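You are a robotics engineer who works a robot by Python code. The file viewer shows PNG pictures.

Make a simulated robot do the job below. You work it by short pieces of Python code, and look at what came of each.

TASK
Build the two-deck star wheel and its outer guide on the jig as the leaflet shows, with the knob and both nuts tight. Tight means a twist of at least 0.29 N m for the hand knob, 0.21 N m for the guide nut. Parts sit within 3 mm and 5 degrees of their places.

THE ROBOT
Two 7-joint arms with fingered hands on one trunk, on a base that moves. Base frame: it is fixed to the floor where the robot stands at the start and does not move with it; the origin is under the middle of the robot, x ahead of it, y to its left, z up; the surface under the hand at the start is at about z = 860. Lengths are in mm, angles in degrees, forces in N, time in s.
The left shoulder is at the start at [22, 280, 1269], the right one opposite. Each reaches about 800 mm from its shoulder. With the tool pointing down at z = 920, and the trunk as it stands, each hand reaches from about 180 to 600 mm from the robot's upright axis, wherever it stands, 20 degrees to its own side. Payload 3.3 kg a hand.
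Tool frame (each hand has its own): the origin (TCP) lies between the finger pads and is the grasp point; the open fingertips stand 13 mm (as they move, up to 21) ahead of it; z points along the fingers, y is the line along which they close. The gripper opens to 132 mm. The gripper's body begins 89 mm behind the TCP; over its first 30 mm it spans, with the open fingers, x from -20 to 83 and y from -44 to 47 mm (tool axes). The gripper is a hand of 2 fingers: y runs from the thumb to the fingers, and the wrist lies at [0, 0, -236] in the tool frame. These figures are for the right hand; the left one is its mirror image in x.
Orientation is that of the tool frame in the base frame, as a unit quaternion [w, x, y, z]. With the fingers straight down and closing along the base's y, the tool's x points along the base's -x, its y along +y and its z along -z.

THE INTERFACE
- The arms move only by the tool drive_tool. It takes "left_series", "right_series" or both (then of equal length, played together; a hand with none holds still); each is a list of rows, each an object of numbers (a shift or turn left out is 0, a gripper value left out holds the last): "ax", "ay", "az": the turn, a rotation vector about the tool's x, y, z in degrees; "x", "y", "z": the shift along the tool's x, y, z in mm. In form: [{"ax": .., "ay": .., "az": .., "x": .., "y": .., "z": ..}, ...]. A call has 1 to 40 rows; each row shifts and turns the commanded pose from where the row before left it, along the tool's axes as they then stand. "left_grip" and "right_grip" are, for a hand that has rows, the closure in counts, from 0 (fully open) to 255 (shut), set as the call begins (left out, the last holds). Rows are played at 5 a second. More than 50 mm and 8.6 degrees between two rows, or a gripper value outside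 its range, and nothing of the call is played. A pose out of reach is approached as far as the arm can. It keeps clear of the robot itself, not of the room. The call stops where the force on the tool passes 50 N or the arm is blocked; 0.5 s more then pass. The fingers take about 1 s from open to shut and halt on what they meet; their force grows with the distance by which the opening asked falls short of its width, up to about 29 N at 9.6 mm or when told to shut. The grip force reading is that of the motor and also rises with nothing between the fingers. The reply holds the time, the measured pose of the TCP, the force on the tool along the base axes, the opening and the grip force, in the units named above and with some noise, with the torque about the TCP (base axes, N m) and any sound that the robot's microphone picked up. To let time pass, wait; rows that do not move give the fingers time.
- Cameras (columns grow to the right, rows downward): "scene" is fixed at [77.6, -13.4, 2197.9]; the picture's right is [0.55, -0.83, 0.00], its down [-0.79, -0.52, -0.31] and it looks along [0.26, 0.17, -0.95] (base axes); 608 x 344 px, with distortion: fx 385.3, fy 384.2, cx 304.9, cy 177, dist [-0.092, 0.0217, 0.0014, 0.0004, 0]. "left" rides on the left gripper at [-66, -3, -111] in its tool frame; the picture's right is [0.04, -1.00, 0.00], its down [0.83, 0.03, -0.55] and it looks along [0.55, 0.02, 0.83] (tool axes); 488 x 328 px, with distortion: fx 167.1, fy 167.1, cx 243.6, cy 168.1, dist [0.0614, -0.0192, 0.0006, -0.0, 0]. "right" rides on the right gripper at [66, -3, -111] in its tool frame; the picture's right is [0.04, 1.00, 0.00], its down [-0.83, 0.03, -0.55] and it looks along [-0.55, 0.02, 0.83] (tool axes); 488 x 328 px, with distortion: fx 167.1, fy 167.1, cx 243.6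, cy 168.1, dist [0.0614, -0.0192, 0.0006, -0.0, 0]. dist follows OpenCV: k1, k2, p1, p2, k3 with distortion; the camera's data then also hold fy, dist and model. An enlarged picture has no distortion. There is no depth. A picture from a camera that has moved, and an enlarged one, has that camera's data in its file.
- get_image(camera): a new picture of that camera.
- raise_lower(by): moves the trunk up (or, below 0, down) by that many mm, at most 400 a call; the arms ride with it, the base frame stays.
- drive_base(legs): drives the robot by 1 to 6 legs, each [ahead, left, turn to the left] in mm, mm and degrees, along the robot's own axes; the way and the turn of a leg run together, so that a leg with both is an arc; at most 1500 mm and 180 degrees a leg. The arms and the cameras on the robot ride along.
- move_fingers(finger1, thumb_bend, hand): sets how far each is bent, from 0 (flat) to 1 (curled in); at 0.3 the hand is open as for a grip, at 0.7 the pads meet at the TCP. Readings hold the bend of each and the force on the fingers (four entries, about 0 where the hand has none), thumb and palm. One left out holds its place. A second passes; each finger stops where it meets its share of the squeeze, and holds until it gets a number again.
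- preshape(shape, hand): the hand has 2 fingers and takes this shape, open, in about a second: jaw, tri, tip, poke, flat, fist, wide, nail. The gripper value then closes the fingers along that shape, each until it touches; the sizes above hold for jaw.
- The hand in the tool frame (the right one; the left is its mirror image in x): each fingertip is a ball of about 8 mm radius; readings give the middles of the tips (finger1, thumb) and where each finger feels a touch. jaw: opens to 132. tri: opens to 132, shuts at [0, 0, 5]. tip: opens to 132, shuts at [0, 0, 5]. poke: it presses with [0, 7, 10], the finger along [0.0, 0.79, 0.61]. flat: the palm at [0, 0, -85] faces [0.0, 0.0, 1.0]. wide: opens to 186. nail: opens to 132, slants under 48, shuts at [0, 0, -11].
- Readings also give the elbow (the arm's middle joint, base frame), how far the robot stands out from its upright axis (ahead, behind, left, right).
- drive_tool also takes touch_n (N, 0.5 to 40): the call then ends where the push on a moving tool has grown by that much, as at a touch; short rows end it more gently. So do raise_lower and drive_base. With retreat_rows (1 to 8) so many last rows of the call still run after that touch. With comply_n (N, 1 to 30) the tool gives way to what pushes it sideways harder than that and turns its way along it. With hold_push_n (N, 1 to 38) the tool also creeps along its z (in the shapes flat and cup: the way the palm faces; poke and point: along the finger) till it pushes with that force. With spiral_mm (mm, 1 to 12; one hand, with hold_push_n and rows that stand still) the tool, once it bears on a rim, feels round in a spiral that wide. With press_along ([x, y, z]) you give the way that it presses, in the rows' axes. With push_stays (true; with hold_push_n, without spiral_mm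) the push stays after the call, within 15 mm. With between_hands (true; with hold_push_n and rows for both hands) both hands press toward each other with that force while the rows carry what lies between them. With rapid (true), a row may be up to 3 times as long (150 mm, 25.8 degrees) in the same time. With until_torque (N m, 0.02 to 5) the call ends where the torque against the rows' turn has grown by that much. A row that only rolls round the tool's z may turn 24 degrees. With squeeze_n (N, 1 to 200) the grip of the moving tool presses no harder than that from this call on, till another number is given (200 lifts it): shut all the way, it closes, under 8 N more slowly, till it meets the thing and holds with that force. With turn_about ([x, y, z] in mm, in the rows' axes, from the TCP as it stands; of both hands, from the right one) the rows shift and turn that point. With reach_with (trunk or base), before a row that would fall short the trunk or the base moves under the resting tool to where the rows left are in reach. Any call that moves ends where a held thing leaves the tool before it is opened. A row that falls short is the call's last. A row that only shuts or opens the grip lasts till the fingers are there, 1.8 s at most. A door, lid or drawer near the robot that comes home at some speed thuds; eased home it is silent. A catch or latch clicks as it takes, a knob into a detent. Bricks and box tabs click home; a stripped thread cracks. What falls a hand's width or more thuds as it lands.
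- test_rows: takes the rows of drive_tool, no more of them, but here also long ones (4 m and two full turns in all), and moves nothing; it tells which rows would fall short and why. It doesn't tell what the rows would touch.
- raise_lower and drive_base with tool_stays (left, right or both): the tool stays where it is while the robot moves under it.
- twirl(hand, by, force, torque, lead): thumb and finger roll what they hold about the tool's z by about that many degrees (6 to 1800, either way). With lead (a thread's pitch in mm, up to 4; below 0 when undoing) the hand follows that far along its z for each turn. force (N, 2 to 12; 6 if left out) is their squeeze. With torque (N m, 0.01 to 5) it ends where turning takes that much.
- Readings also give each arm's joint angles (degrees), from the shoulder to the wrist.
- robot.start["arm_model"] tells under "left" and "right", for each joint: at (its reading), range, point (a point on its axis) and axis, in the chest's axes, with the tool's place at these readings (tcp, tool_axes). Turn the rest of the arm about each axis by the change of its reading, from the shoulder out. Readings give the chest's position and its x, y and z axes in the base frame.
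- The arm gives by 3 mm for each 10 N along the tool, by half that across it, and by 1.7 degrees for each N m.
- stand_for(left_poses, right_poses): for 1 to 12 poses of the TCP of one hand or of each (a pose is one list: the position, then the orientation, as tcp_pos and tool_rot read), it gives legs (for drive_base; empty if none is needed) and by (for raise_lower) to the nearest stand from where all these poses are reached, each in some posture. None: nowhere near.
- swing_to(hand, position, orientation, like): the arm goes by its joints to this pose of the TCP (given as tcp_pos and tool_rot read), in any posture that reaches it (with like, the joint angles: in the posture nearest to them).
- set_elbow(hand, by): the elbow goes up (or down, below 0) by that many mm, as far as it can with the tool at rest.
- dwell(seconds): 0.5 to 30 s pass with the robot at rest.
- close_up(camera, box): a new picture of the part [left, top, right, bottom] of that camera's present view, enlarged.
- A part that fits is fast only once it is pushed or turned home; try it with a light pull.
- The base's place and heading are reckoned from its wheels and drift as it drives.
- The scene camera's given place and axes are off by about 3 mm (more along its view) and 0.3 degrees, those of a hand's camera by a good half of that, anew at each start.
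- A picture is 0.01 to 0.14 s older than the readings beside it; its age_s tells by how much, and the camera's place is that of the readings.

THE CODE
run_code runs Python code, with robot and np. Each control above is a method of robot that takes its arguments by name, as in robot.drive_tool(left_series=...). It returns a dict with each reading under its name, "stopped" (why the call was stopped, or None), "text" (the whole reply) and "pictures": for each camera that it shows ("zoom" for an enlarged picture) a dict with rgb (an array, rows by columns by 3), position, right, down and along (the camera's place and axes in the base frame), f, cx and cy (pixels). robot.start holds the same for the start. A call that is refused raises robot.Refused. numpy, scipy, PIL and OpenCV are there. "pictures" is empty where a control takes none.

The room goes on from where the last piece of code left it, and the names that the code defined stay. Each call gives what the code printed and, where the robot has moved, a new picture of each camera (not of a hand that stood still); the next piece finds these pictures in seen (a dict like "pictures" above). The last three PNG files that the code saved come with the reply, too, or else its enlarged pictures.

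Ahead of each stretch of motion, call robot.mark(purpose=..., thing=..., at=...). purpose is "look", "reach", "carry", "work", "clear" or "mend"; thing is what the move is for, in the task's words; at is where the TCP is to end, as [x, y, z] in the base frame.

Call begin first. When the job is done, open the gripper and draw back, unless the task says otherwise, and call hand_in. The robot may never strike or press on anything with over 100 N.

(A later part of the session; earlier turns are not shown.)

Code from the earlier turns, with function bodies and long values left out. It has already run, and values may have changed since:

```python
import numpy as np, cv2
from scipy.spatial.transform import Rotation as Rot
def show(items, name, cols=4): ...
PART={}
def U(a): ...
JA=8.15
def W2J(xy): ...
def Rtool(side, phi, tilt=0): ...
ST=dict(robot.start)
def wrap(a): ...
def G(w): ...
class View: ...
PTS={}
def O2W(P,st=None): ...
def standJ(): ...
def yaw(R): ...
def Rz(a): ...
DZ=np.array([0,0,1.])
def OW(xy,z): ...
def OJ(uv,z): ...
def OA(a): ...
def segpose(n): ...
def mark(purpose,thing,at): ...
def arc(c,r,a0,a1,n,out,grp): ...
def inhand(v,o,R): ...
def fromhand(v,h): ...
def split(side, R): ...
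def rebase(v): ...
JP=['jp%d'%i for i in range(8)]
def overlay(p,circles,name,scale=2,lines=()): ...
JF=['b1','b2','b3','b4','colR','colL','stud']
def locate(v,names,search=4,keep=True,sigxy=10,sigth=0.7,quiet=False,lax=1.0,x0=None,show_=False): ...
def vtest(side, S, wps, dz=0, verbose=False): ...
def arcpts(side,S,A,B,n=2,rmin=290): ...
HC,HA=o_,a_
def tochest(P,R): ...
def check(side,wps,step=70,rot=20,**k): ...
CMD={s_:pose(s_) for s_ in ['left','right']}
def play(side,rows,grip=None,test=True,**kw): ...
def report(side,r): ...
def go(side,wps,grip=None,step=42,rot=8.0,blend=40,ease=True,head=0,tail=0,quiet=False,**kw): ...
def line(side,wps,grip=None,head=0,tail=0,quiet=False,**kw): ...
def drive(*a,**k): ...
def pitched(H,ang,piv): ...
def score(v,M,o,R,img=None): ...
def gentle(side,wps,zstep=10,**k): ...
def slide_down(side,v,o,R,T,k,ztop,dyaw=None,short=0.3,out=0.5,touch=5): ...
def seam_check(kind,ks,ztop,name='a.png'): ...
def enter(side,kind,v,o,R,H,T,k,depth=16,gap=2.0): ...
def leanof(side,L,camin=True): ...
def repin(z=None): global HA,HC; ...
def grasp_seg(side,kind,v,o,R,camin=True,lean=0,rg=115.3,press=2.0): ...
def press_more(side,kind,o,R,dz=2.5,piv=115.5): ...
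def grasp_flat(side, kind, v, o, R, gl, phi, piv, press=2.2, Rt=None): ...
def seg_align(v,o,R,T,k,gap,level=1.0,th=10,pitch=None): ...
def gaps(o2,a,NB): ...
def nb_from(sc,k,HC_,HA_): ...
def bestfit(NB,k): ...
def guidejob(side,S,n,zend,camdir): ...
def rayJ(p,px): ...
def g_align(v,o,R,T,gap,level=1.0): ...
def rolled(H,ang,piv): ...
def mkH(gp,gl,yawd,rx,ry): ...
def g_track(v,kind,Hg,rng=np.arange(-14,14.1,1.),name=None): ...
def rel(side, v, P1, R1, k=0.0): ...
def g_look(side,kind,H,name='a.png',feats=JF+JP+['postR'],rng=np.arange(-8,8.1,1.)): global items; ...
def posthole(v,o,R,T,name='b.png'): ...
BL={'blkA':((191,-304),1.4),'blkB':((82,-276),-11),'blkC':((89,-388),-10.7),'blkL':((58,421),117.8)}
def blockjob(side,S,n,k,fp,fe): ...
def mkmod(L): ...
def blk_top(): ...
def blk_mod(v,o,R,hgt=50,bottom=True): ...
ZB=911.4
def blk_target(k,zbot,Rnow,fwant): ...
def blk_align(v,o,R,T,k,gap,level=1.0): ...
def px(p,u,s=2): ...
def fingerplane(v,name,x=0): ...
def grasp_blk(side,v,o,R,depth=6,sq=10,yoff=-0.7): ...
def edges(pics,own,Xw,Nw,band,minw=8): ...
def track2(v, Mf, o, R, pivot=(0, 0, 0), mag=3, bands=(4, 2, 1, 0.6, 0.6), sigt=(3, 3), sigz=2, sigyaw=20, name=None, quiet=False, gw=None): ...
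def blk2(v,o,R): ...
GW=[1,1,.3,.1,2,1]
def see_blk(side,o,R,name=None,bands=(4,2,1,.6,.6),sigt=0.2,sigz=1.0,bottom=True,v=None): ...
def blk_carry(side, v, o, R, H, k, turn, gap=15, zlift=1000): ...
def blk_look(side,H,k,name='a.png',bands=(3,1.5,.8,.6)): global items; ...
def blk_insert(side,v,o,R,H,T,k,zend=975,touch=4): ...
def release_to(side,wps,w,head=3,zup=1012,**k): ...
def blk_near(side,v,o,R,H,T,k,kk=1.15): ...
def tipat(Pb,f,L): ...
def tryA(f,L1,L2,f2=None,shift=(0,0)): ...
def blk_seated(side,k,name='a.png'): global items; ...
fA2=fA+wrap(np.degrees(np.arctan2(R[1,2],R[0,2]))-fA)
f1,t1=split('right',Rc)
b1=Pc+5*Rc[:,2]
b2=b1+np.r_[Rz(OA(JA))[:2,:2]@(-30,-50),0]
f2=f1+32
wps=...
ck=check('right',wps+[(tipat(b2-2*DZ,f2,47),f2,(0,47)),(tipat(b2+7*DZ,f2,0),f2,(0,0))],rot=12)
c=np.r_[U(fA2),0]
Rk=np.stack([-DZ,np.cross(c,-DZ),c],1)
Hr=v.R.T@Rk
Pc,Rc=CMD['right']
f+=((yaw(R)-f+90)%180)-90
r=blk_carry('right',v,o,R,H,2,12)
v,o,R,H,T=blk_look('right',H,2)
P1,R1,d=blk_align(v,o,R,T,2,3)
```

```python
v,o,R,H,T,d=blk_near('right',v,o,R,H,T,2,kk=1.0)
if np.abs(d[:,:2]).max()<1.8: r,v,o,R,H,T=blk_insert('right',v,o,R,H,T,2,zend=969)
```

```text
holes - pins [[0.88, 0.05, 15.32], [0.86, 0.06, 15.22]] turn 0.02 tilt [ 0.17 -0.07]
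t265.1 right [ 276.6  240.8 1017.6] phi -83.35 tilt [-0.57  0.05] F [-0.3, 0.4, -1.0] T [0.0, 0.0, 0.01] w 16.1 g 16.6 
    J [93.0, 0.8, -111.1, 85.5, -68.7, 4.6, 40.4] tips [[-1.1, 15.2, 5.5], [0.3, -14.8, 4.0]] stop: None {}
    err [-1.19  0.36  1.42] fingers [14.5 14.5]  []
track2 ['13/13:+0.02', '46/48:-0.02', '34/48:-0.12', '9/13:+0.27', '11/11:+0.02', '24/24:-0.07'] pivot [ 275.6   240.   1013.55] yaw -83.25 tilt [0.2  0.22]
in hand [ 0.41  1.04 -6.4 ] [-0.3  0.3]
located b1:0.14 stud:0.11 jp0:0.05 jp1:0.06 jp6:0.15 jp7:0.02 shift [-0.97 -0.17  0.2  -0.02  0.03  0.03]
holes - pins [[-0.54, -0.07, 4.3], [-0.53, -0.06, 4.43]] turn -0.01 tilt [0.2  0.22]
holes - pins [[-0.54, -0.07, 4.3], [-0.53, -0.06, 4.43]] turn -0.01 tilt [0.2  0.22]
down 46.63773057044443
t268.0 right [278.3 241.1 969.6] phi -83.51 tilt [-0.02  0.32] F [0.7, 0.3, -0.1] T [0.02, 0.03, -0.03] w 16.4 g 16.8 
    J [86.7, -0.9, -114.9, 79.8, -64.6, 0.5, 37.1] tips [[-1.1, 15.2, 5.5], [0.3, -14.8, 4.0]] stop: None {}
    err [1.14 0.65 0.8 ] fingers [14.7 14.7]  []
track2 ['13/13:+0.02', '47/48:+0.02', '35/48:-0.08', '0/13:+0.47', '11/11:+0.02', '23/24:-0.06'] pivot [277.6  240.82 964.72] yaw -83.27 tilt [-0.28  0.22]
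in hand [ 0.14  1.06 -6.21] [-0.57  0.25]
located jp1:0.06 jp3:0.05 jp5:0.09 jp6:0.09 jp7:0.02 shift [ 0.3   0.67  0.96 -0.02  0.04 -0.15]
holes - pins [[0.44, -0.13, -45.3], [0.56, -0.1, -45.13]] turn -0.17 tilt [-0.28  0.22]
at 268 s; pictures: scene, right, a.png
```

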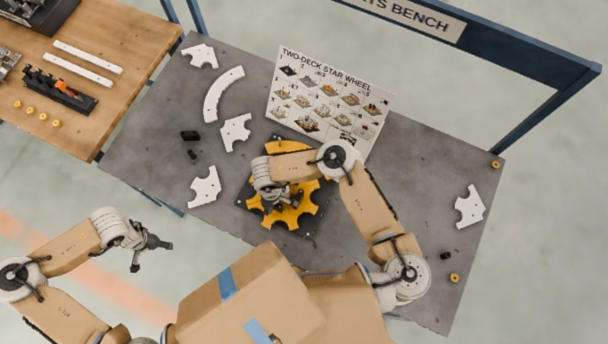

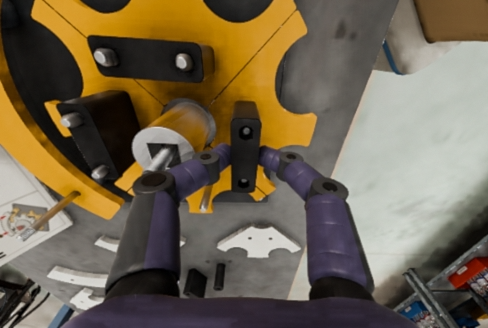

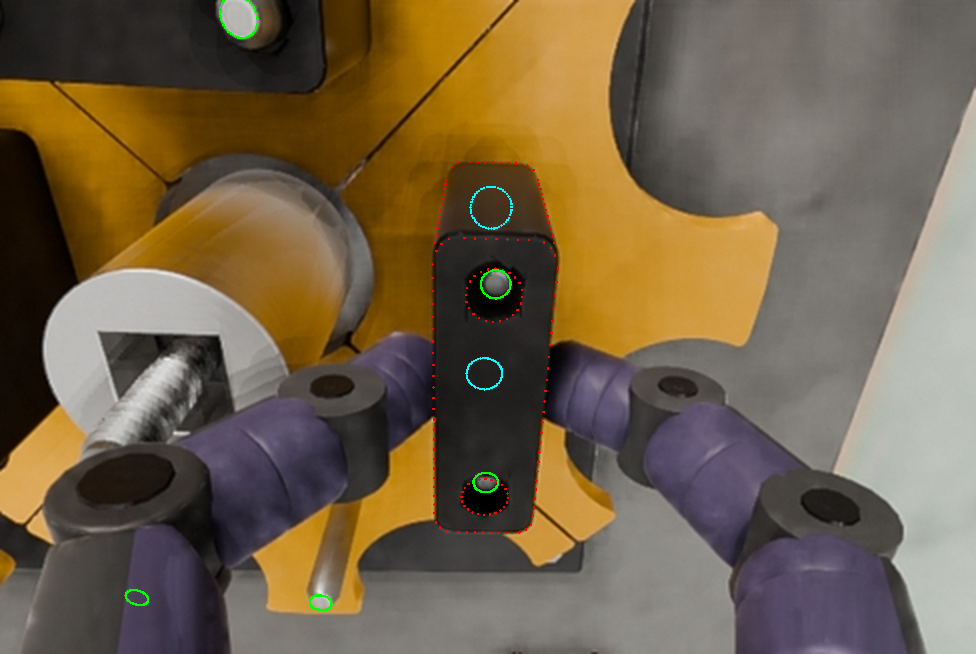

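```python
Pc,Rc=CMD['right']; mark('clear','spacer block',np.r_[Pc[:2],1032]); Rv=Rtool('right',split('right',Rc)[0])
r=line('right',[(Pc+8*DZ,Rc,1),(Pc+30*DZ,Rc,1),(Pc+54*DZ,Rv,1),(Pc+63*DZ,Rv,1)],grip=G(26),head=3)
blk_seated('right',2)
def slvjob(side,S,uv,fp,post,fe):
    g_=np.array(uv,float); e=np.array(post,float)
    return [(g_,945,fp,0),(g_,900,fp,0),(g_,990,fp,0)]+[(q,1045,fp+(fe-fp)*s_,0) for q,s_ in arcpts(side,S,g_,e)]+[(e,1045,fe,0),(e,950,fe,0)]
for S in [(-365,0,-30),(-350,-30,-25),(-347,-20,-18),(-347,-50,-25)]:
    print(S); print('  blk',vtest('left',S,blockjob('left',S,'blkL',1,117.8,180))); print('  slv',vtest('left',S,slvjob('left',S,(-4,377),140,(156.6,90.3),120)))
```

```text
t270.5 right [ 277.9  241.7 1031.3] phi -83.27 tilt [-0.24 -0.1 ] F [0.5, -0.4, 0.0] T [-0.01, 0.03, 0.02] w 25.8 g 0.1 
    J [94.1, 1.2, -109.2, 86.0, -71.0, 5.3, 40.4] tips [[-0.5, 18.6, 5.1], [0.0, -20.7, 4.7]] stop: None {}
    err [-0.33  0.73 -1.03] fingers [0.1 0.1]  []
located b1:0.16 stud:0.20 jp0:0.00 jp1:0.08 jp4:0.10 jp5:0.01 jp6:0.11 jp7:0.02 shift [-0.92  0.62  0.2  -0.04  0.01  0.04]
track2 ['12/13:-0.06', '48/48:+0.02', '22/48:+0.11', '0/13:+0.49', '12/12:-0.02', '20/24:-0.02'] pivot [275.92 241.11 950.25] yaw -83.17 tilt [-0.    0.19]
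off its seat [-0.14  0.45 -0.15]
(-365, 0, -30)
  blk ('ok', [37, 37, 37, -3, -43, -89, -89], [(324, -65), (268, 10)])
  slv ('ok', [15, 15, 15, 7, -6, -9, -9], [(248, -65), (389, -8)])
(-350, -30, -25)
  blk ('ok', [40, 40, 40, 0, -40, -86, -86], [(339, -62), (262, 11)])
  slv ('ok', [18, 18, 18, 10, -2, -6, -6], [(263, -63), (388, -6)])
(-347, -20, -18)
  blk ('ok', [36, 36, 36, -2, -41, -90, -90], [(348, -49), (299, 19)])
  slv ('ok', [13, 13, 13, 2, -4, -6, -6], [(272, -48), (423, 2)])
(-347, -50, -25)
  blk ('ok', [42, 42, 42, 2, -38, -81, -81], [(349, -65), (248, 8)])
  slv ('ok', [21, 21, 21, 12, 0, -4, -4], [(274, -66), (379, -9)])
at 271 s; pictures: scene, right, a.png
```

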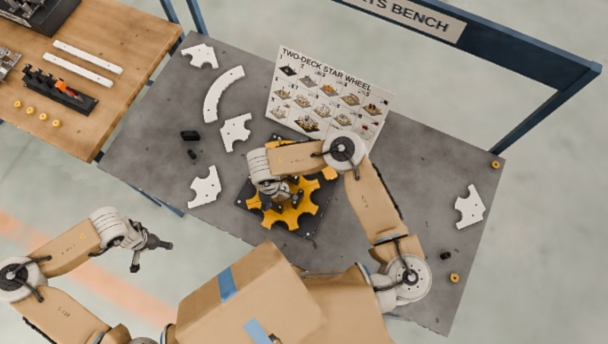

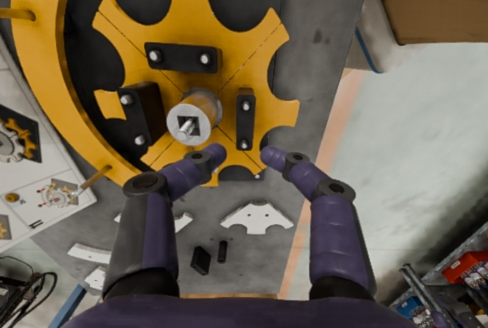

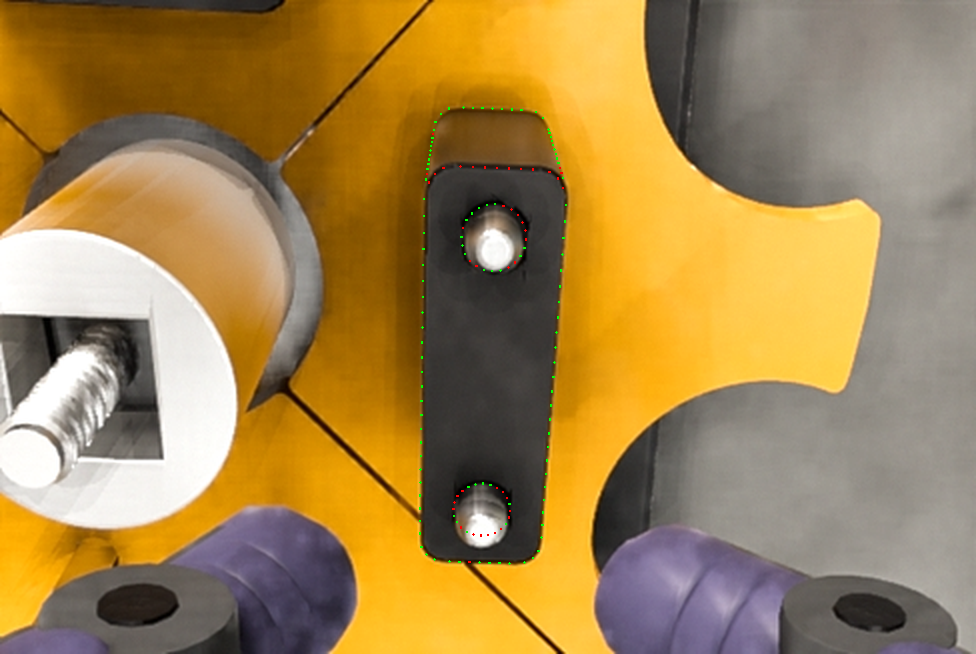

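```python
S=(-352,-120,-13)
a=vtest('left',S,blockjob('left',S,'blkL',1,117.8,180)); b=vtest('left',S,slvjob('left',S,(-4,377),140,(156.6,90.3),120)); print(a,b); assert a[0]=='ok' and b[0]=='ok'
mark('reach','spacer block',OJ(BL['blkL'][0],904))
r=drive(S)
items=[]; v=View('left'); print(v.P, W2J(O2W(v.P)), split('left',v.R)[0]-OA(JA))
T,dy=locate(v,JF+JP+['postR'],search=10,keep=False,sigxy=20,sigth=2); show(items[:18],'a.png',cols=6)
```

```text
('ok', [44, 44, 44, 13, -27, -65, -65], [(424, -52), (281, 5)]) ('ok', [23, 23, 23, 15, 8, 4, 4], [(349, -54), (428, -5)])
legs [[ 51.    78.71 -56.77]]
stand [-351.49 -111.25  -14.83] None t 273.4 [425.0, 310.0, 539.0, 339.0] []
[ 369.63  345.49 1048.28] [47.93 91.89] 144.5621607235683
located b2:0.21 stud:0.15 jp2:0.11 jp4:0.13 jp5:0.20 jp6:0.18 jp7:0.26 postR:0.18 jp3:0.04 shift [ 5.04 -3.04 -0.4   0.02 -0.04 -0.68]
at 273 s; pictures: scene, right, left
```

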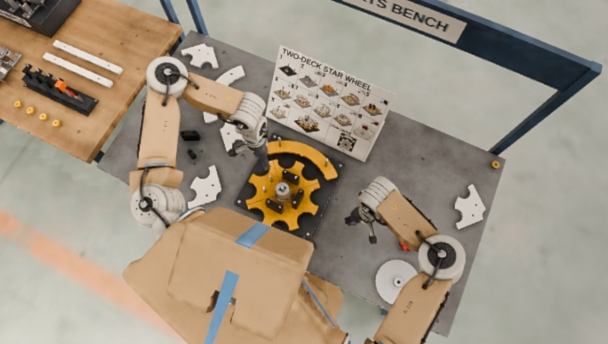

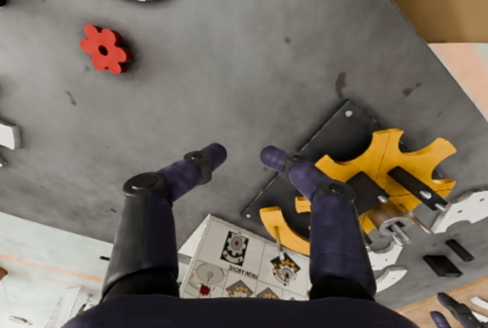

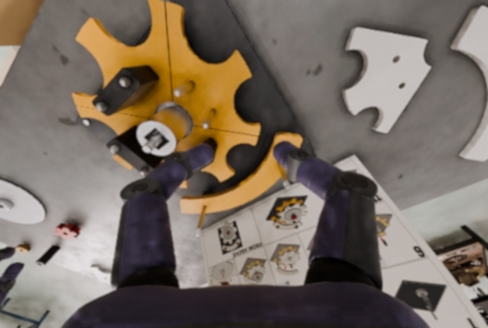

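```python
rebase(v); print(standJ())
m,a=segpose('blkL'); oL=OW(m,ZB); RL=Rz(OA(a+90)); f0=split('left',CMD['left'][1])[0]; f=f0+wrap(yaw(RL)-f0); print(f0,f)
wps=[(OJ((58,300),1015),f0+(f-f0)*.7),(oL+[0,0,65],f),(oL+[0,0,32],f)]
c=check('left',wps+[(oL-7*DZ,f)]); print(c); assert c[0]
r=go('left',wps,grip=G(38))
v,o,R=see_blk('left',oL,RL,'b.png',bands=(6,4,2,1,.6)); print(v.R.T@(o-v.P))
```

```text
[-353.75 -112.3   -14.15]
153.00269583360208 125.54934063019053
(True, 'every row is in reach', 6)
t276.7 left [341.2 668.6 943. ] phi 125.49 tilt [0.05 0.1 ] F [0.4, 0.8, -0.3] T [-0.02, 0.02, -0.01] w 38.0 g 0.1 
    J [86.1, 77.1, -124.6, 73.9, -52.2, 8.9, -47.8] tips [[-0.2, 27.3, 5.8], [0.0, -28.2, 5.3]] stop: None {}
    err [ 0.88 -1.39 -0.4 ] fingers [0.1 0.1]  []
track2 ['14/14:-0.04', '42/48:+0.05', '43/48:-0.09', '10/12:-0.05', '12/12:-0.01', '20/24:-0.08'] pivot [339.42 668.88 898.89] yaw 125.54 tilt [-0.03 -0.13]
[-1.33  2.36 33.34]
at 277 s; pictures: scene, left, b.png
```

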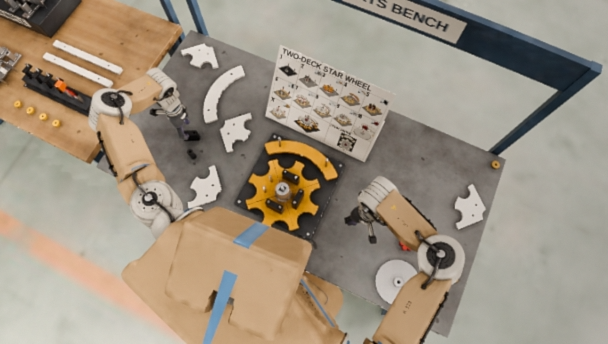

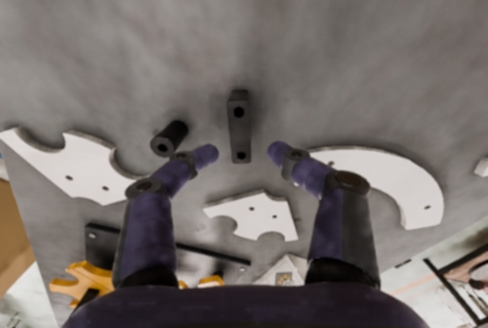

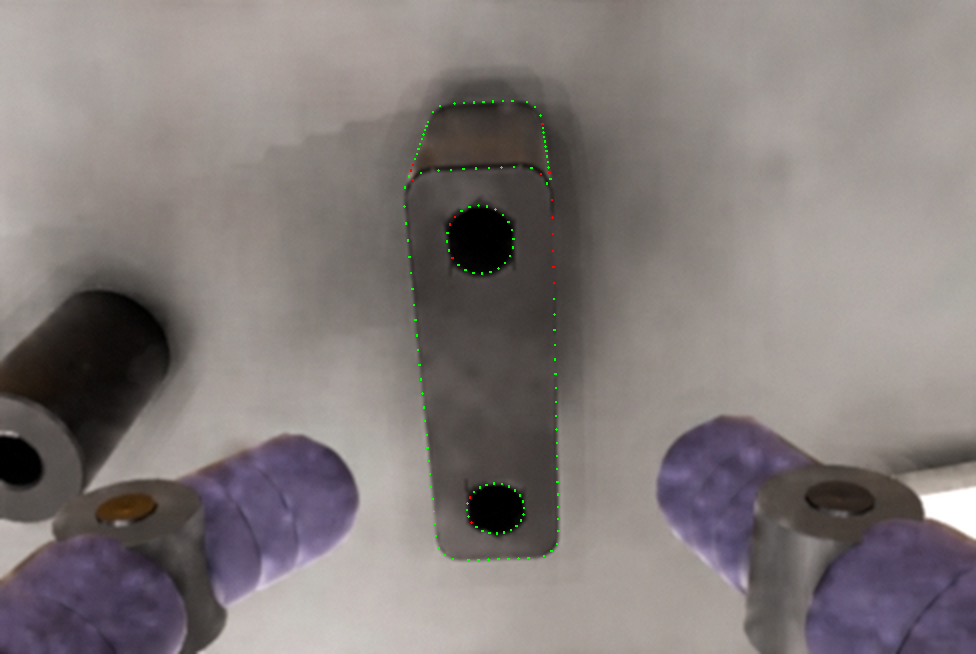

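```python
items=[]; qs,rr,e=v.circ(OW(PART['slvL']['m'],o[2]+0.2),4.7,1,search=6); print('sleeve hole',qs,rr,e, O2W(qs)); slv_seen=qs.copy()
def grasp_blk(side,v,o,R,depth=7,sq=17,yoff=0.3,kk=1.1):
    f=split(side,v.R)[0]; f+=((yaw(R)-f+90)%180)-90; Rt=Rtool(side,f)
    Pn,Rn=rel(side,v,o-depth*DZ-Rt@[0,yoff,0],Rt,kk)
    r=line(side,[(Pn+18*DZ,Rn,1),(Pn+5*DZ,Rn,1),(Pn,Rn,1)],quiet=True)
    v,o,R=see_blk(side,o,R,bands=(3,1.5,.8,.6)); d=v.R.T@(o-v.P); print('block in tool',d)
    r=play(side,[dict(x=float(d[0]*.7),y=float((d[1]-yoff)*.8))]+[dict(x=0.)]*4,grip=255,squeeze_n=sq); report(side,r); print(r.get(side+'_touch'))
    v,o,R=see_blk(side,o,R,'a.png',sigt=1); H=inhand(v,o,R); print('in hand',H[0],np.degrees(np.arcsin(H[1][:2,2]))); return v,o,R,H
v,o,R,H=grasp_blk('left',v,o,R,yoff=0)
assert min(np.array(ST['left_finger forces'])[[0,4]])>8
repin(); mark('carry','spacer block',OW(HC+58.26*U(HA+90),975))
r=blk_carry('left',v,o,R,H,1,62)
assert r['stopped'] is None
v,o,R,H,T=blk_look('left',H,1); P1,R1,d=blk_align(v,o,R,T,1,3)
```

```text
sleeve hole [284.09 617.97 910.09] 4.468025622626959 0.04971207032650771 [287.94 621.89 910.09]
track2 ['13/13:-0.03', '47/48:+0.06', '39/48:-0.09', '12/13:+0.09', '11/11:+0.01', '21/24:-0.09'] pivot [339.9  669.4  899.47] yaw 125.55 tilt [-0.04 -0.18]
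block in tool [-1.13 -0.14 -7.84]
t279.7 left [339.5 669.  901.8] phi 125.49 tilt [0.15 0.05] F [-0.8, -0.8, 0.6] T [0.0, 0.01, 0.01] w 15.8 g 17.0 
    J [76.3, 72.3, -125.1, 68.6, -42.4, 11.6, -45.1] tips [[-0.2, 14.6, 4.8], [0.5, -15.1, 3.1]] stop: None {}
    err [-0.33 -0.18 -0.89] fingers [15.8 15.6] [-0.07, 0.19, 0.02] []
[[0.1, 10.2, 5.2], [-0.1, -9.1, 4.5]]
track2 ['14/14:-0.03', '45/48:+0.06', '39/48:-0.10', '10/12:+0.01', '12/12:-0.02', '16/24:+0.01'] pivot [338.43 669.48 899.39] yaw 125.68 tilt [-0.97 -0.72]
in hand [-1.28  0.55 -8.61] [0.11 1.12]
pins [0, 1, 2, 3, 4, 5, 6, 7] [-0.09  0.05] turn -0.05 [0.08 0.12 0.39 0.06 0.19 0.09 0.14 0.08]
(True, 'every row is in reach', 8) turn 60.30115702555851 [-1.12  0.11]
t284.3 left [ 333.9  300.9 1029.8] phi -174.38 tilt [ 0.06 -1.14] F [0.3, -0.7, -0.9] T [0.02, -0.03, 0.04] w 15.8 g 16.2 
    J [97.2, 38.4, -114.8, 124.9, -68.9, -7.1, 96.0] tips [[-0.2, 14.6, 4.8], [0.5, -15.1, 3.1]] stop: None {}
    err [-0.01 -1.96  3.44] fingers [15.5 15.5]  []
track2 ['2/14:+0.19', '27/48:-0.10', '20/48:-0.11', '1/12:+0.31', '10/10:+0.01', '12/24:-0.33'] pivot [ 331.72  300.09 1025.97] yaw -174.28 tilt [-3.27 -0.6 ]
in hand [-2.83  0.8  -7.27] [-3.36  1.41]
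located b1:0.08 b2:0.12 b4:0.09 stud:0.03 jp1:0.05 jp4:0.07 jp5:0.06 jp6:0.05 jp7:0.07 shift [ 0.59  0.21 -0.31 -0.   -0.11 -0.04]
holes - pins [[0.54, -2.14, 18.55], [0.61, -1.97, 16.18]] turn 0.22 tilt [-3.27 -0.6 ]
at 284 s; pictures: scene, left, a.png
```

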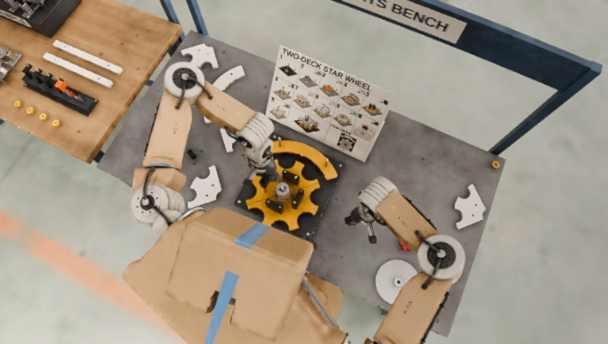

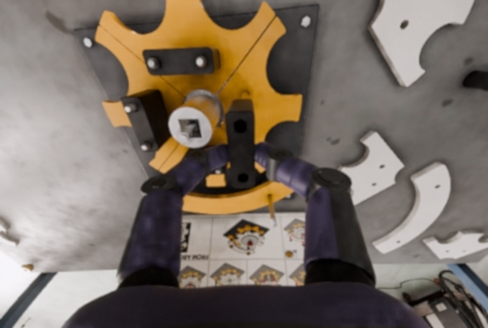

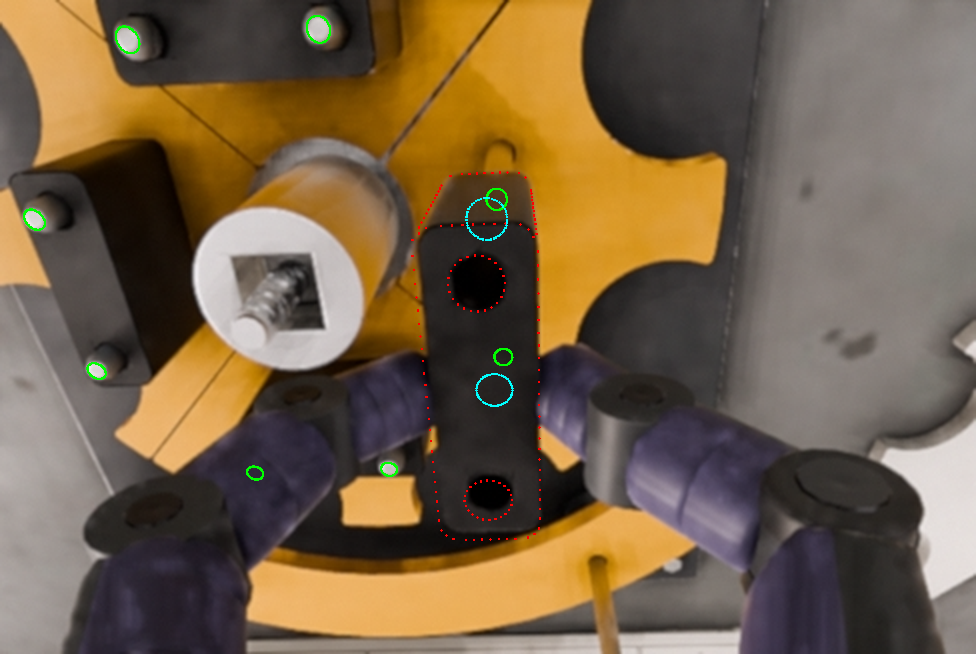

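```python
def blk_look(side,H,k,name='a.png',bands=(3,1.5,.8,.6),dzs=(0,)):
    global items
    items=[]; v=View(side); o,R=fromhand(v,H); p=v.z(o-20*DZ,2.0)
    cand=[(o-dz*DZ,R) for dz in np.arange(-1,6.1,.5)]; sc=[score(v,blk2(v,*c),*c,p) for c in cand]; o,R=cand[int(np.argmax(sc))]
    v,o,R=see_blk(side,o,R,None,bands=bands,sigt=2,sigz=1.5,v=v); H=inhand(v,o,R); print('in hand',H[0],np.degrees(np.arcsin(H[1][:2,2])))
    T,dy=locate(v,JF+JP+['postR'],search=4)
    p=v.z(o-35*DZ,2.0); X,N,Gp=blk2(v,o,R); overlay(p,[(x,0,(255,0,0)) for x in o+X@R.T]+[(T(PTS[n]),2.5,(0,255,0)) for n in JP]+[(o+R@[s*21.2,0,-50],4.6,(0,255,255)) for s in(-1,1)],name)
    return v,o,R,H,T
Hq=(np.array([-1.28,0.55,-8.61]),H[1]@Rot.from_euler('y',0,degrees=True).as_matrix())
Rq=Rz(yaw(R)); Hq=(Hq[0],v.R.T@Rq)
v,o,R,H,T=blk_look('left',Hq,1,bands=(2,1.2,.8,.6)); P1,R1,d=blk_align(v,o,R,T,1,3)
```

```text
track2 ['14/14:+0.11', '41/48:-0.06', '37/48:-0.02', '2/12:+0.36', '10/10:+0.05', '23/24:-0.09'] pivot [ 333.04  300.39 1022.14] yaw -174.24 tilt [-2.35 -0.45]
in hand [-1.3   0.54 -3.46] [-2.42  1.35]
located b1:0.08 b2:0.12 b4:0.09 stud:0.03 jp1:0.05 jp4:0.08 jp5:0.06 jp6:0.05 jp7:0.08 shift [ 0.59  0.21 -0.31 -0.   -0.11 -0.04]
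holes - pins [[1.25, -1.93, 14.34], [1.29, -1.79, 12.66]] turn 0.18 tilt [-2.35 -0.45]
at 284 s; pictures: a.png
```

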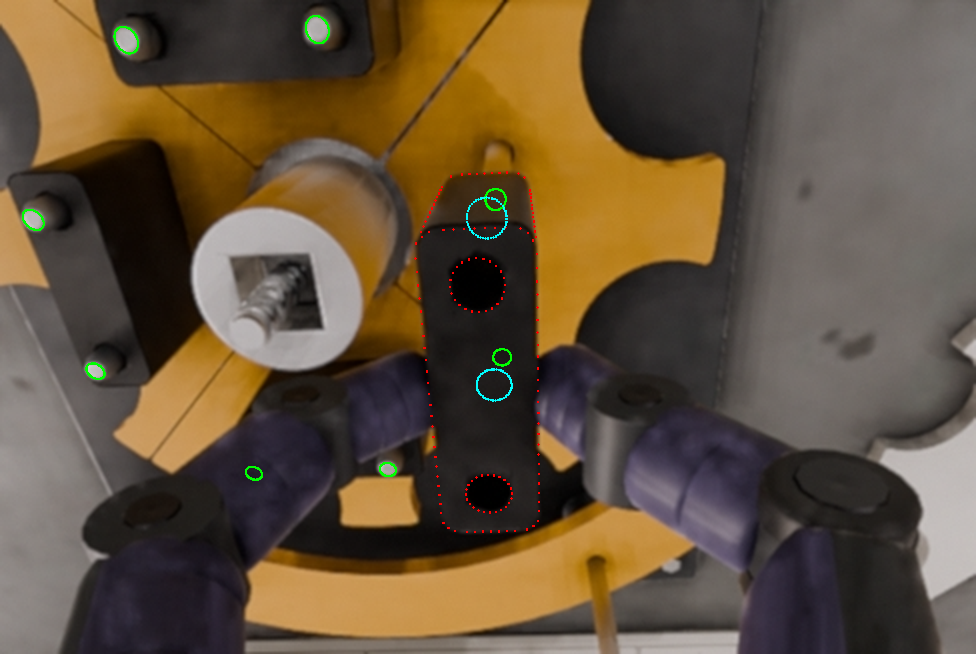

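```python
v,o,R,H,T,d=blk_near('left',v,o,R,H,T,1,kk=1.0)
if np.abs(d[:,:2]).max()<1.8: r,v,o,R,H,T=blk_insert('left',v,o,R,H,T,1,zend=975)
```

```text
holes - pins [[1.25, -1.93, 14.34], [1.29, -1.79, 12.66]] turn 0.18 tilt [-2.35 -0.45]
t285.4 left [ 334.   304.1 1019.7] phi -173.83 tilt [-2.21 -1.61] F [0.0, -0.4, -0.9] T [0.03, 0.03, -0.02] w 15.8 g 17.0 
    J [95.5, 39.3, -115.2, 121.5, -67.6, -5.3, 92.3] tips [[-0.2, 14.6, 4.8], [0.5, -15.1, 3.1]] stop: None {}
    err [-0.47  0.97  0.55] fingers [15.5 15.4]  []
track2 ['13/14:+0.08', '44/48:-0.06', '38/48:-0.02', '1/12:+0.71', '10/10:+0.02', '23/24:-0.10'] pivot [ 332.59  302.69 1012.3 ] yaw -173.63 tilt [-0.32 -0.04]
in hand [-1.47  0.58 -3.53] [-2.72  1.37]
located b1:0.07 b2:0.16 b4:0.05 jp1:0.08 jp4:0.07 jp5:0.10 jp6:0.02 jp7:0.07 shift [ 0.25 -0.21 -0.06  0.01 -0.17  0.01]
holes - pins [[-0.27, 0.72, 3.44], [-0.23, 0.44, 3.33]] turn -0.38 tilt [-0.32 -0.04]
holes - pins [[-0.27, 0.72, 3.44], [-0.23, 0.44, 3.33]] turn -0.38 tilt [-0.32 -0.04]
down 43.179959107080094
t288.0 left [334.9 305.3 973.4] phi -174.41 tilt [-2.55 -1.73] F [-0.4, 0.4, -1.5] T [-0.01, 0.01, -0.01] w 15.8 g 17.0 
    J [88.2, 37.8, -117.1, 115.1, -63.3, -10.4, 86.6] tips [[-0.2, 14.6, 4.8], [0.5, -15.1, 3.1]] stop: None {}
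    err [ 0.48  2.56 -1.64] fingers [15.6 15.6]  []
track2 ['14/14:-0.01', '45/48:-0.02', '41/48:+0.06', '0/12:+0.52', '11/11:-0.02', '22/24:-0.00'] pivot [333.57 304.   965.05] yaw -174.15 tilt [0.52 0.12]
in hand [-1.03  0.63 -2.7 ] [-2.19  1.37]
located b1:0.14 b2:0.18 stud:0.08 jp1:0.18 jp2:0.24 jp3:0.17 jp4:0.11 jp5:0.11 jp6:0.06 jp7:0.04 shift [ 0.68  1.29 -0.4   0.04 -0.08 -0.09]
holes - pins [[-0.14, 0.26, -43.74], [-0.13, 0.29, -43.29]] turn 0.04 tilt [0.52 0.12]
at 288 s; pictures: scene, left, a.png
```

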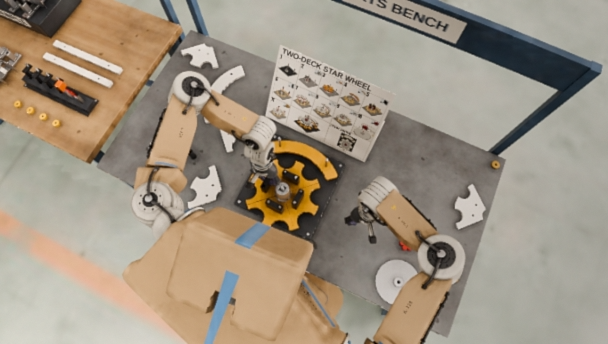

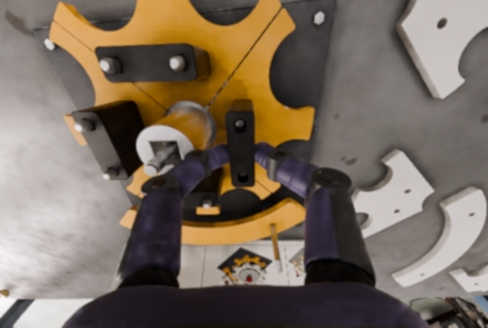

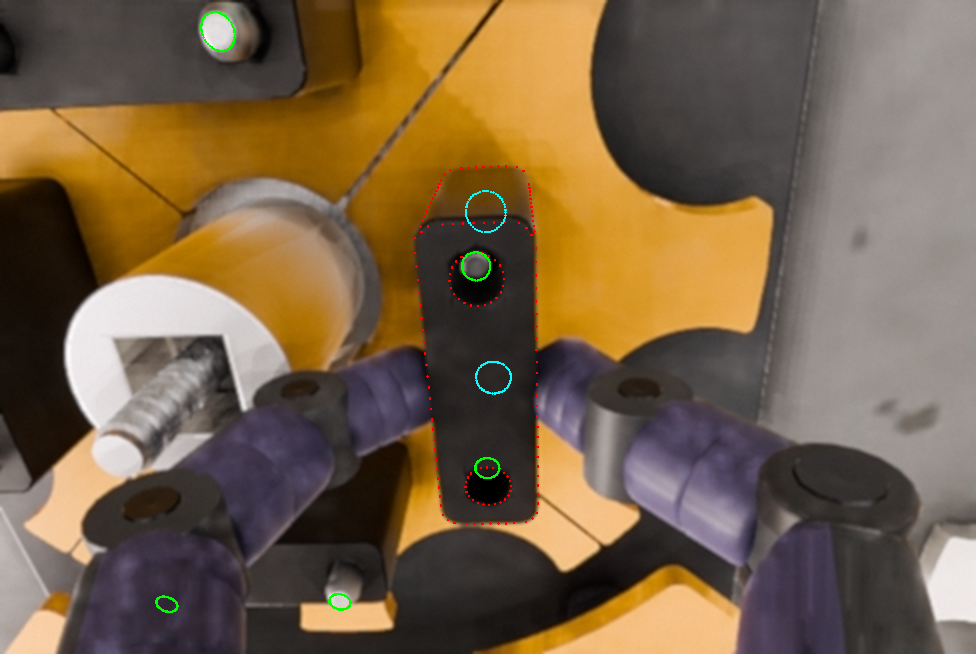

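```python
Pc,Rc=CMD['left']; mark('clear','spacer block',np.r_[Pc[:2],1001])
r=line('left',[(Pc+8*DZ,Rc,1),(Pc+26*DZ,Rc,1)],grip=G(26),head=3)
blk_seated('left',1)
SR=[11.0]
def slv2(v,o,R):
    C=R.T@(v.p['position']-o); L=[]; r_=SR[0]
    for X,N,g in arc((0,0),4.47,0,345,24,-1,2): L.append((X,N,2))
    for X,N,g in arc((0,0),r_,0,352.5,48,1,0):
        if (C-X)@N>0: L.append((X-.3*N,N,1))
        else: L.append((X-[0,0,.3],N,0))
        if (C-X)@N>10: L.append((X-[0,0,49.7],N,3))
    a=np.degrees(np.arctan2(C[1],C[0])); b=np.degrees(np.arccos(min(1,r_/np.linalg.norm(C[:2]))))
    for t in(a-b,a+b):
        n=np.r_[U(t),0]; L+=[(r_*n-[0,0,z],n,4) for z in np.linspace(3,48,18)]
    return mkmod(L)
def see_slv(side,o,R,name=None,bands=(4,2,1,.6,.6),sigt=0.2,sigz=1.0,v=None):
    v=v or View(side); o,R=track2(v,slv2,o,R,pivot=(0,0,-12),mag=4,sigt=(sigt,sigt),sigz=sigz,sigyaw=.1,bands=bands,name=name,gw=[1,.3,1,1.5,1]); return v,o,R
oS=np.r_[slv_seen[:2],ZB]; f0=split('left',CMD['left'][1])[0]; f=f0+wrap(OA(JA+140)-f0)
mark('reach','sleeve',oS-10*DZ)
wps=[(np.r_[Pc[:2],1020],f0),(OJ((10,230),1012),f0+(f-f0)*.6),(oS+[0,0,62],f),(oS+[0,0,30],f)]
c=check('left',wps+[(oS-12*DZ,f)]); print(c); assert c[0]
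r=go('left',wps,grip=G(40))
v,o,R=see_slv('left',oS,np.eye(3),'b.png',bands=(6,4,2,1,.6)); print(v.R.T@(o-v.P))
```

```text
t290.1 left [333.5 304.1 999.4] phi -174.30 tilt [-2.32 -1.72] F [0.7, 0.4, -0.7] T [-0.01, 0.04, -0.02] w 24.7 g 0.0 
    J [93.1, 38.4, -117.1, 119.1, -65.0, -7.5, 90.0] tips [[0.1, 20.8, 4.9], [0.4, -21.3, 4.2]] stop: None {}
    err [-0.99 -0.09 -0.32] fingers [0. 0.]  []
located b1:0.07 b2:0.09 b4:0.18 stud:0.04 jp1:0.09 jp2:0.04 jp3:0.02 jp4:0.10 jp5:0.07 jp6:0.02 jp7:0.07 shift [ 0.83  0.71  0.19  0.05 -0.18  0.  ]
track2 ['14/14:+0.02', '48/48:-0.02', '21/48:-0.09', '1/12:+0.70', '12/12:-0.02', '17/24:+0.08'] pivot [333.74 303.52 949.8 ] yaw -173.66 tilt [0.32 0.08]
off its seat [ 0.19  0.44 -0.58]
(True, 'every row is in reach', 6)
t293.4 left [286.8 618.7 942. ] phi 147.59 tilt [-0.08  0.14] F [0.1, -0.1, 0.1] T [0.0, 0.03, -0.03] w 39.0 g 0.1 
    J [93.5, 87.1, -130.9, 97.3, -52.8, -4.4, -17.2] tips [[-0.4, 27.6, 5.1], [-0.7, -27.9, 5.1]] stop: None {}
    err [2.71 0.73 0.6 ] fingers [0. 0.]  []
track2 ['27/27:+0.11', '7/21:+0.40', '20/24:+0.06', '18/19:+0.00', '30/36:+0.08'] pivot [284.19 618.71 901.87] yaw 0.00 tilt [-0.36  0.08]
[-2.36  1.72 28.18]
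at 293 s; pictures: scene, left, a.png, b.png
```

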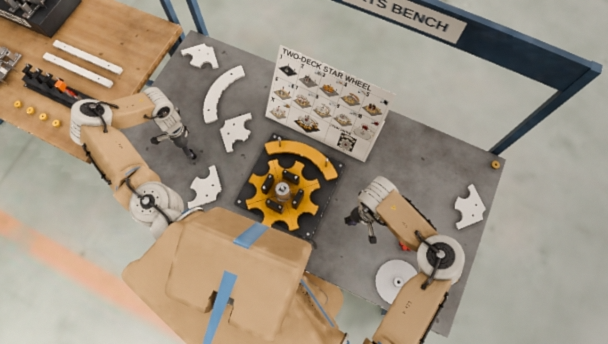

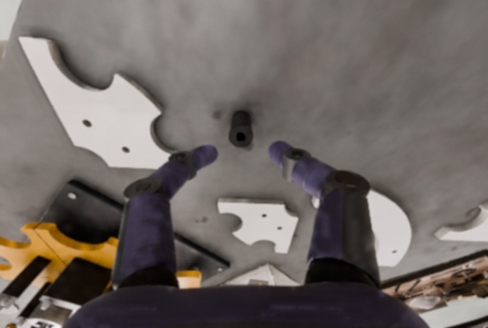

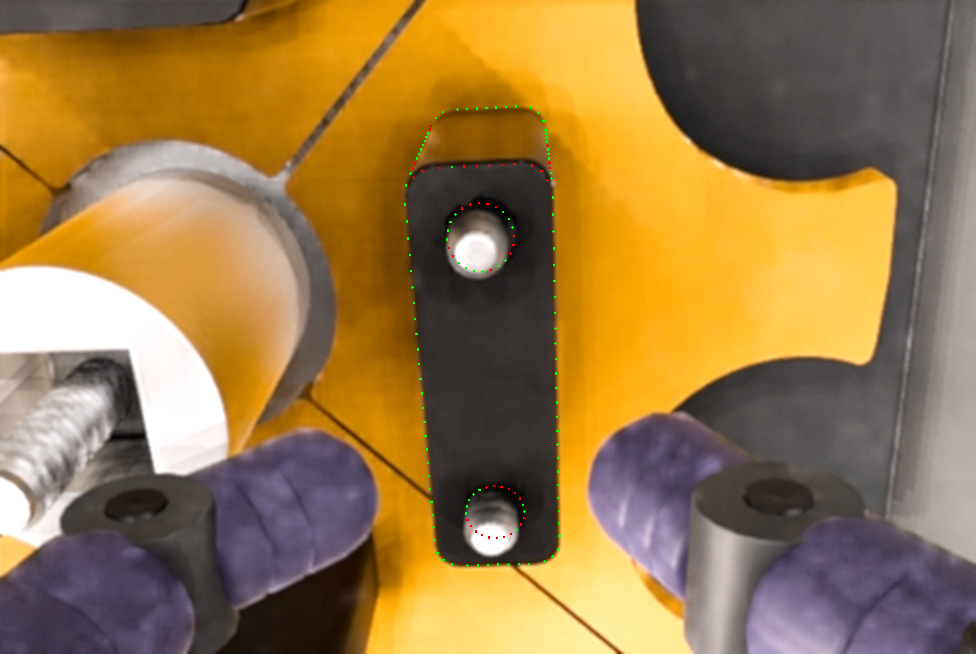

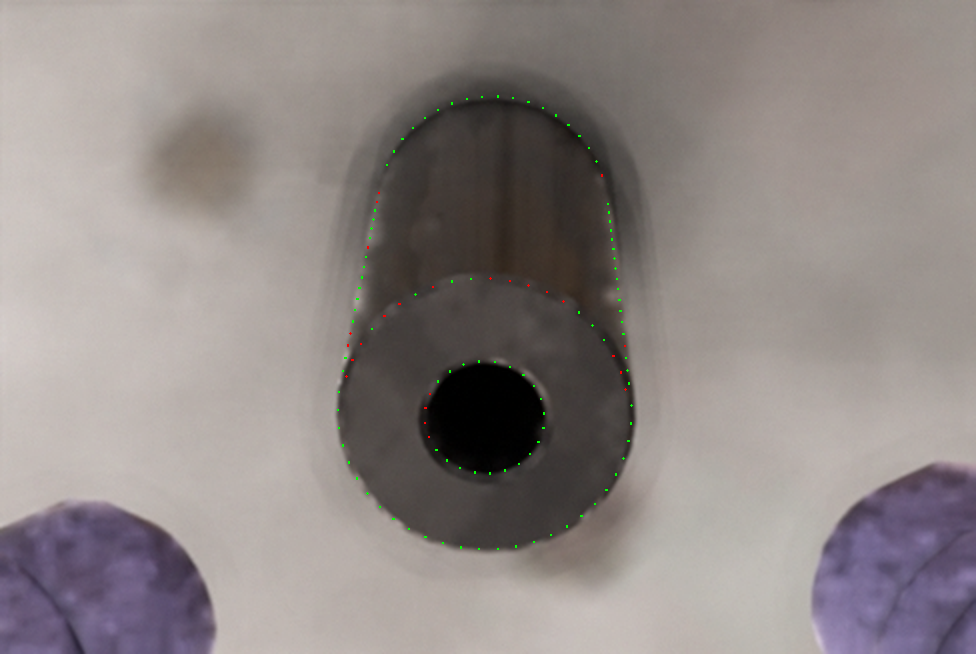

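```python
SR[0]=11.1
def grasp_slv(side,v,o,R,depth=11,sq=10,yoff=0.0,kk=1.1):
    Rt=Rtool(side,split(side,v.R)[0])
    Pn,Rn=rel(side,v,o-depth*DZ-Rt@[0,yoff,0],Rt,kk)
    r=line(side,[(Pn+20*DZ,Rn,1),(Pn+5*DZ,Rn,1),(Pn,Rn,1)],quiet=True)
    v,o,R=see_slv(side,o,np.eye(3),bands=(3,1.5,.8,.6),sigz=2); d=v.R.T@(o-15*DZ-v.P); print('sleeve in tool',d)
    if abs(d[0])>0.9:
        r=play(side,[dict(x=float(d[0]*.9),y=float((d[1]-yoff)*.8))]); v,o,R=see_slv(side,o,np.eye(3),bands=(3,1.5,.8,.6),sigz=2); d=v.R.T@(o-15*DZ-v.P); print('sleeve in tool',d)
    r=play(side,[dict(x=float(d[0]*.8),y=float((d[1]-yoff)*.8))]+[dict(x=0.)]*4,grip=255,squeeze_n=sq); report(side,r); print(r.get(side+'_touch'))
    v,o,R=see_slv(side,o,R,'a.png',sigt=2,sigz=2); H=inhand(v,o,R); print('in hand',H[0]+H[1]@[0,0,-15],np.degrees(np.arcsin(H[1][:2,2]))); return v,o,R,H
v,o,R=see_slv('left',o,np.eye(3),v=v,sigz=2)
v,o,R,H=grasp_slv('left',v,o,R)
if min(np.array(ST['left_finger forces'])[[0,4]])>5:
    mark('carry','sleeve',OW(PTS['colL'][:2],950))
    Pc,Rc=CMD['left']; r=line('left',[(Pc+4*DZ,Rc,1),(Pc+10*DZ,Rc,1)],tail=1)
    v=View('left'); v,o,R=see_slv('left',*fromhand(v,H),'b.png',sigt=3,sigz=2,v=v); H=inhand(v,o,R); print('in hand',H[0]+H[1]@[0,0,-15],np.degrees(np.arcsin(H[1][:2,2])),r.get('left_touch'))
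```

```text
track2 ['26/27:+0.02', '4/21:+0.42', '20/24:+0.06', '18/19:-0.02', '25/36:-0.00'] pivot [284.39 618.56 901.31] yaw 0.00 tilt [-0.3   0.16]
track2 ['27/27:+0.05', '3/21:+0.45', '23/24:+0.08', '18/18:-0.01', '29/36:+0.04'] pivot [283.6  619.09 899.67] yaw 0.00 tilt [-0.42  0.2 ]
sleeve in tool [-0.86 -0.18  5.48]
t296.2 left [283.6 618.3 903.5] phi 147.59 tilt [-0.19  0.17] F [-0.2, 0.5, -0.4] T [0.02, 0.03, 0.01] w 18.7 g 9.9 
    J [79.1, 82.4, -126.6, 92.7, -42.7, -3.6, -16.5] tips [[0.0, 17.7, 5.2], [-0.4, -16.8, 3.8]] stop: None {}
    err [-0.12 -0.72  1.31] fingers [8.9 9. ] [0.02, -0.01, -0.01] []
[[1.0, 12.6, 5.3], [-1.3, -10.0, 5.3]]
track2 ['24/27:+0.02', '15/21:+0.25', '21/24:+0.08', '19/19:+0.01', '22/36:+0.02'] pivot [282.59 617.7  901.88] yaw -0.00 tilt [-1.28 -0.37]
in hand [-0.26  1.1   4.47] [-1.1   0.97]
t297.0 left [284.2 617.5 914.2] phi 147.59 tilt [-0.08  0.14] F [0.3, -0.3, -0.3] T [0.02, 0.02, 0.0] w 18.7 g 10.2 
    J [80.9, 83.8, -125.4, 94.2, -45.5, -4.1, -16.8] tips [[0.0, 17.7, 5.2], [-0.4, -16.8, 3.8]] stop: None {}
    err [ 0.66 -1.14  1.14] fingers [9.1 8.9]  []
track2 ['23/27:-0.01', '13/21:+0.21', '21/24:+0.08', '19/19:+0.02', '30/36:+0.01'] pivot [283.05 616.78 912.63] yaw 0.00 tilt [-1.51 -0.25]
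in hand [-0.26  1.08  4.45] [-1.27  0.93] [[0.7, 12.5, 4.7], [-0.6, -10.7, 4.9]]
at 297 s; pictures: scene, left, a.png, b.png
```

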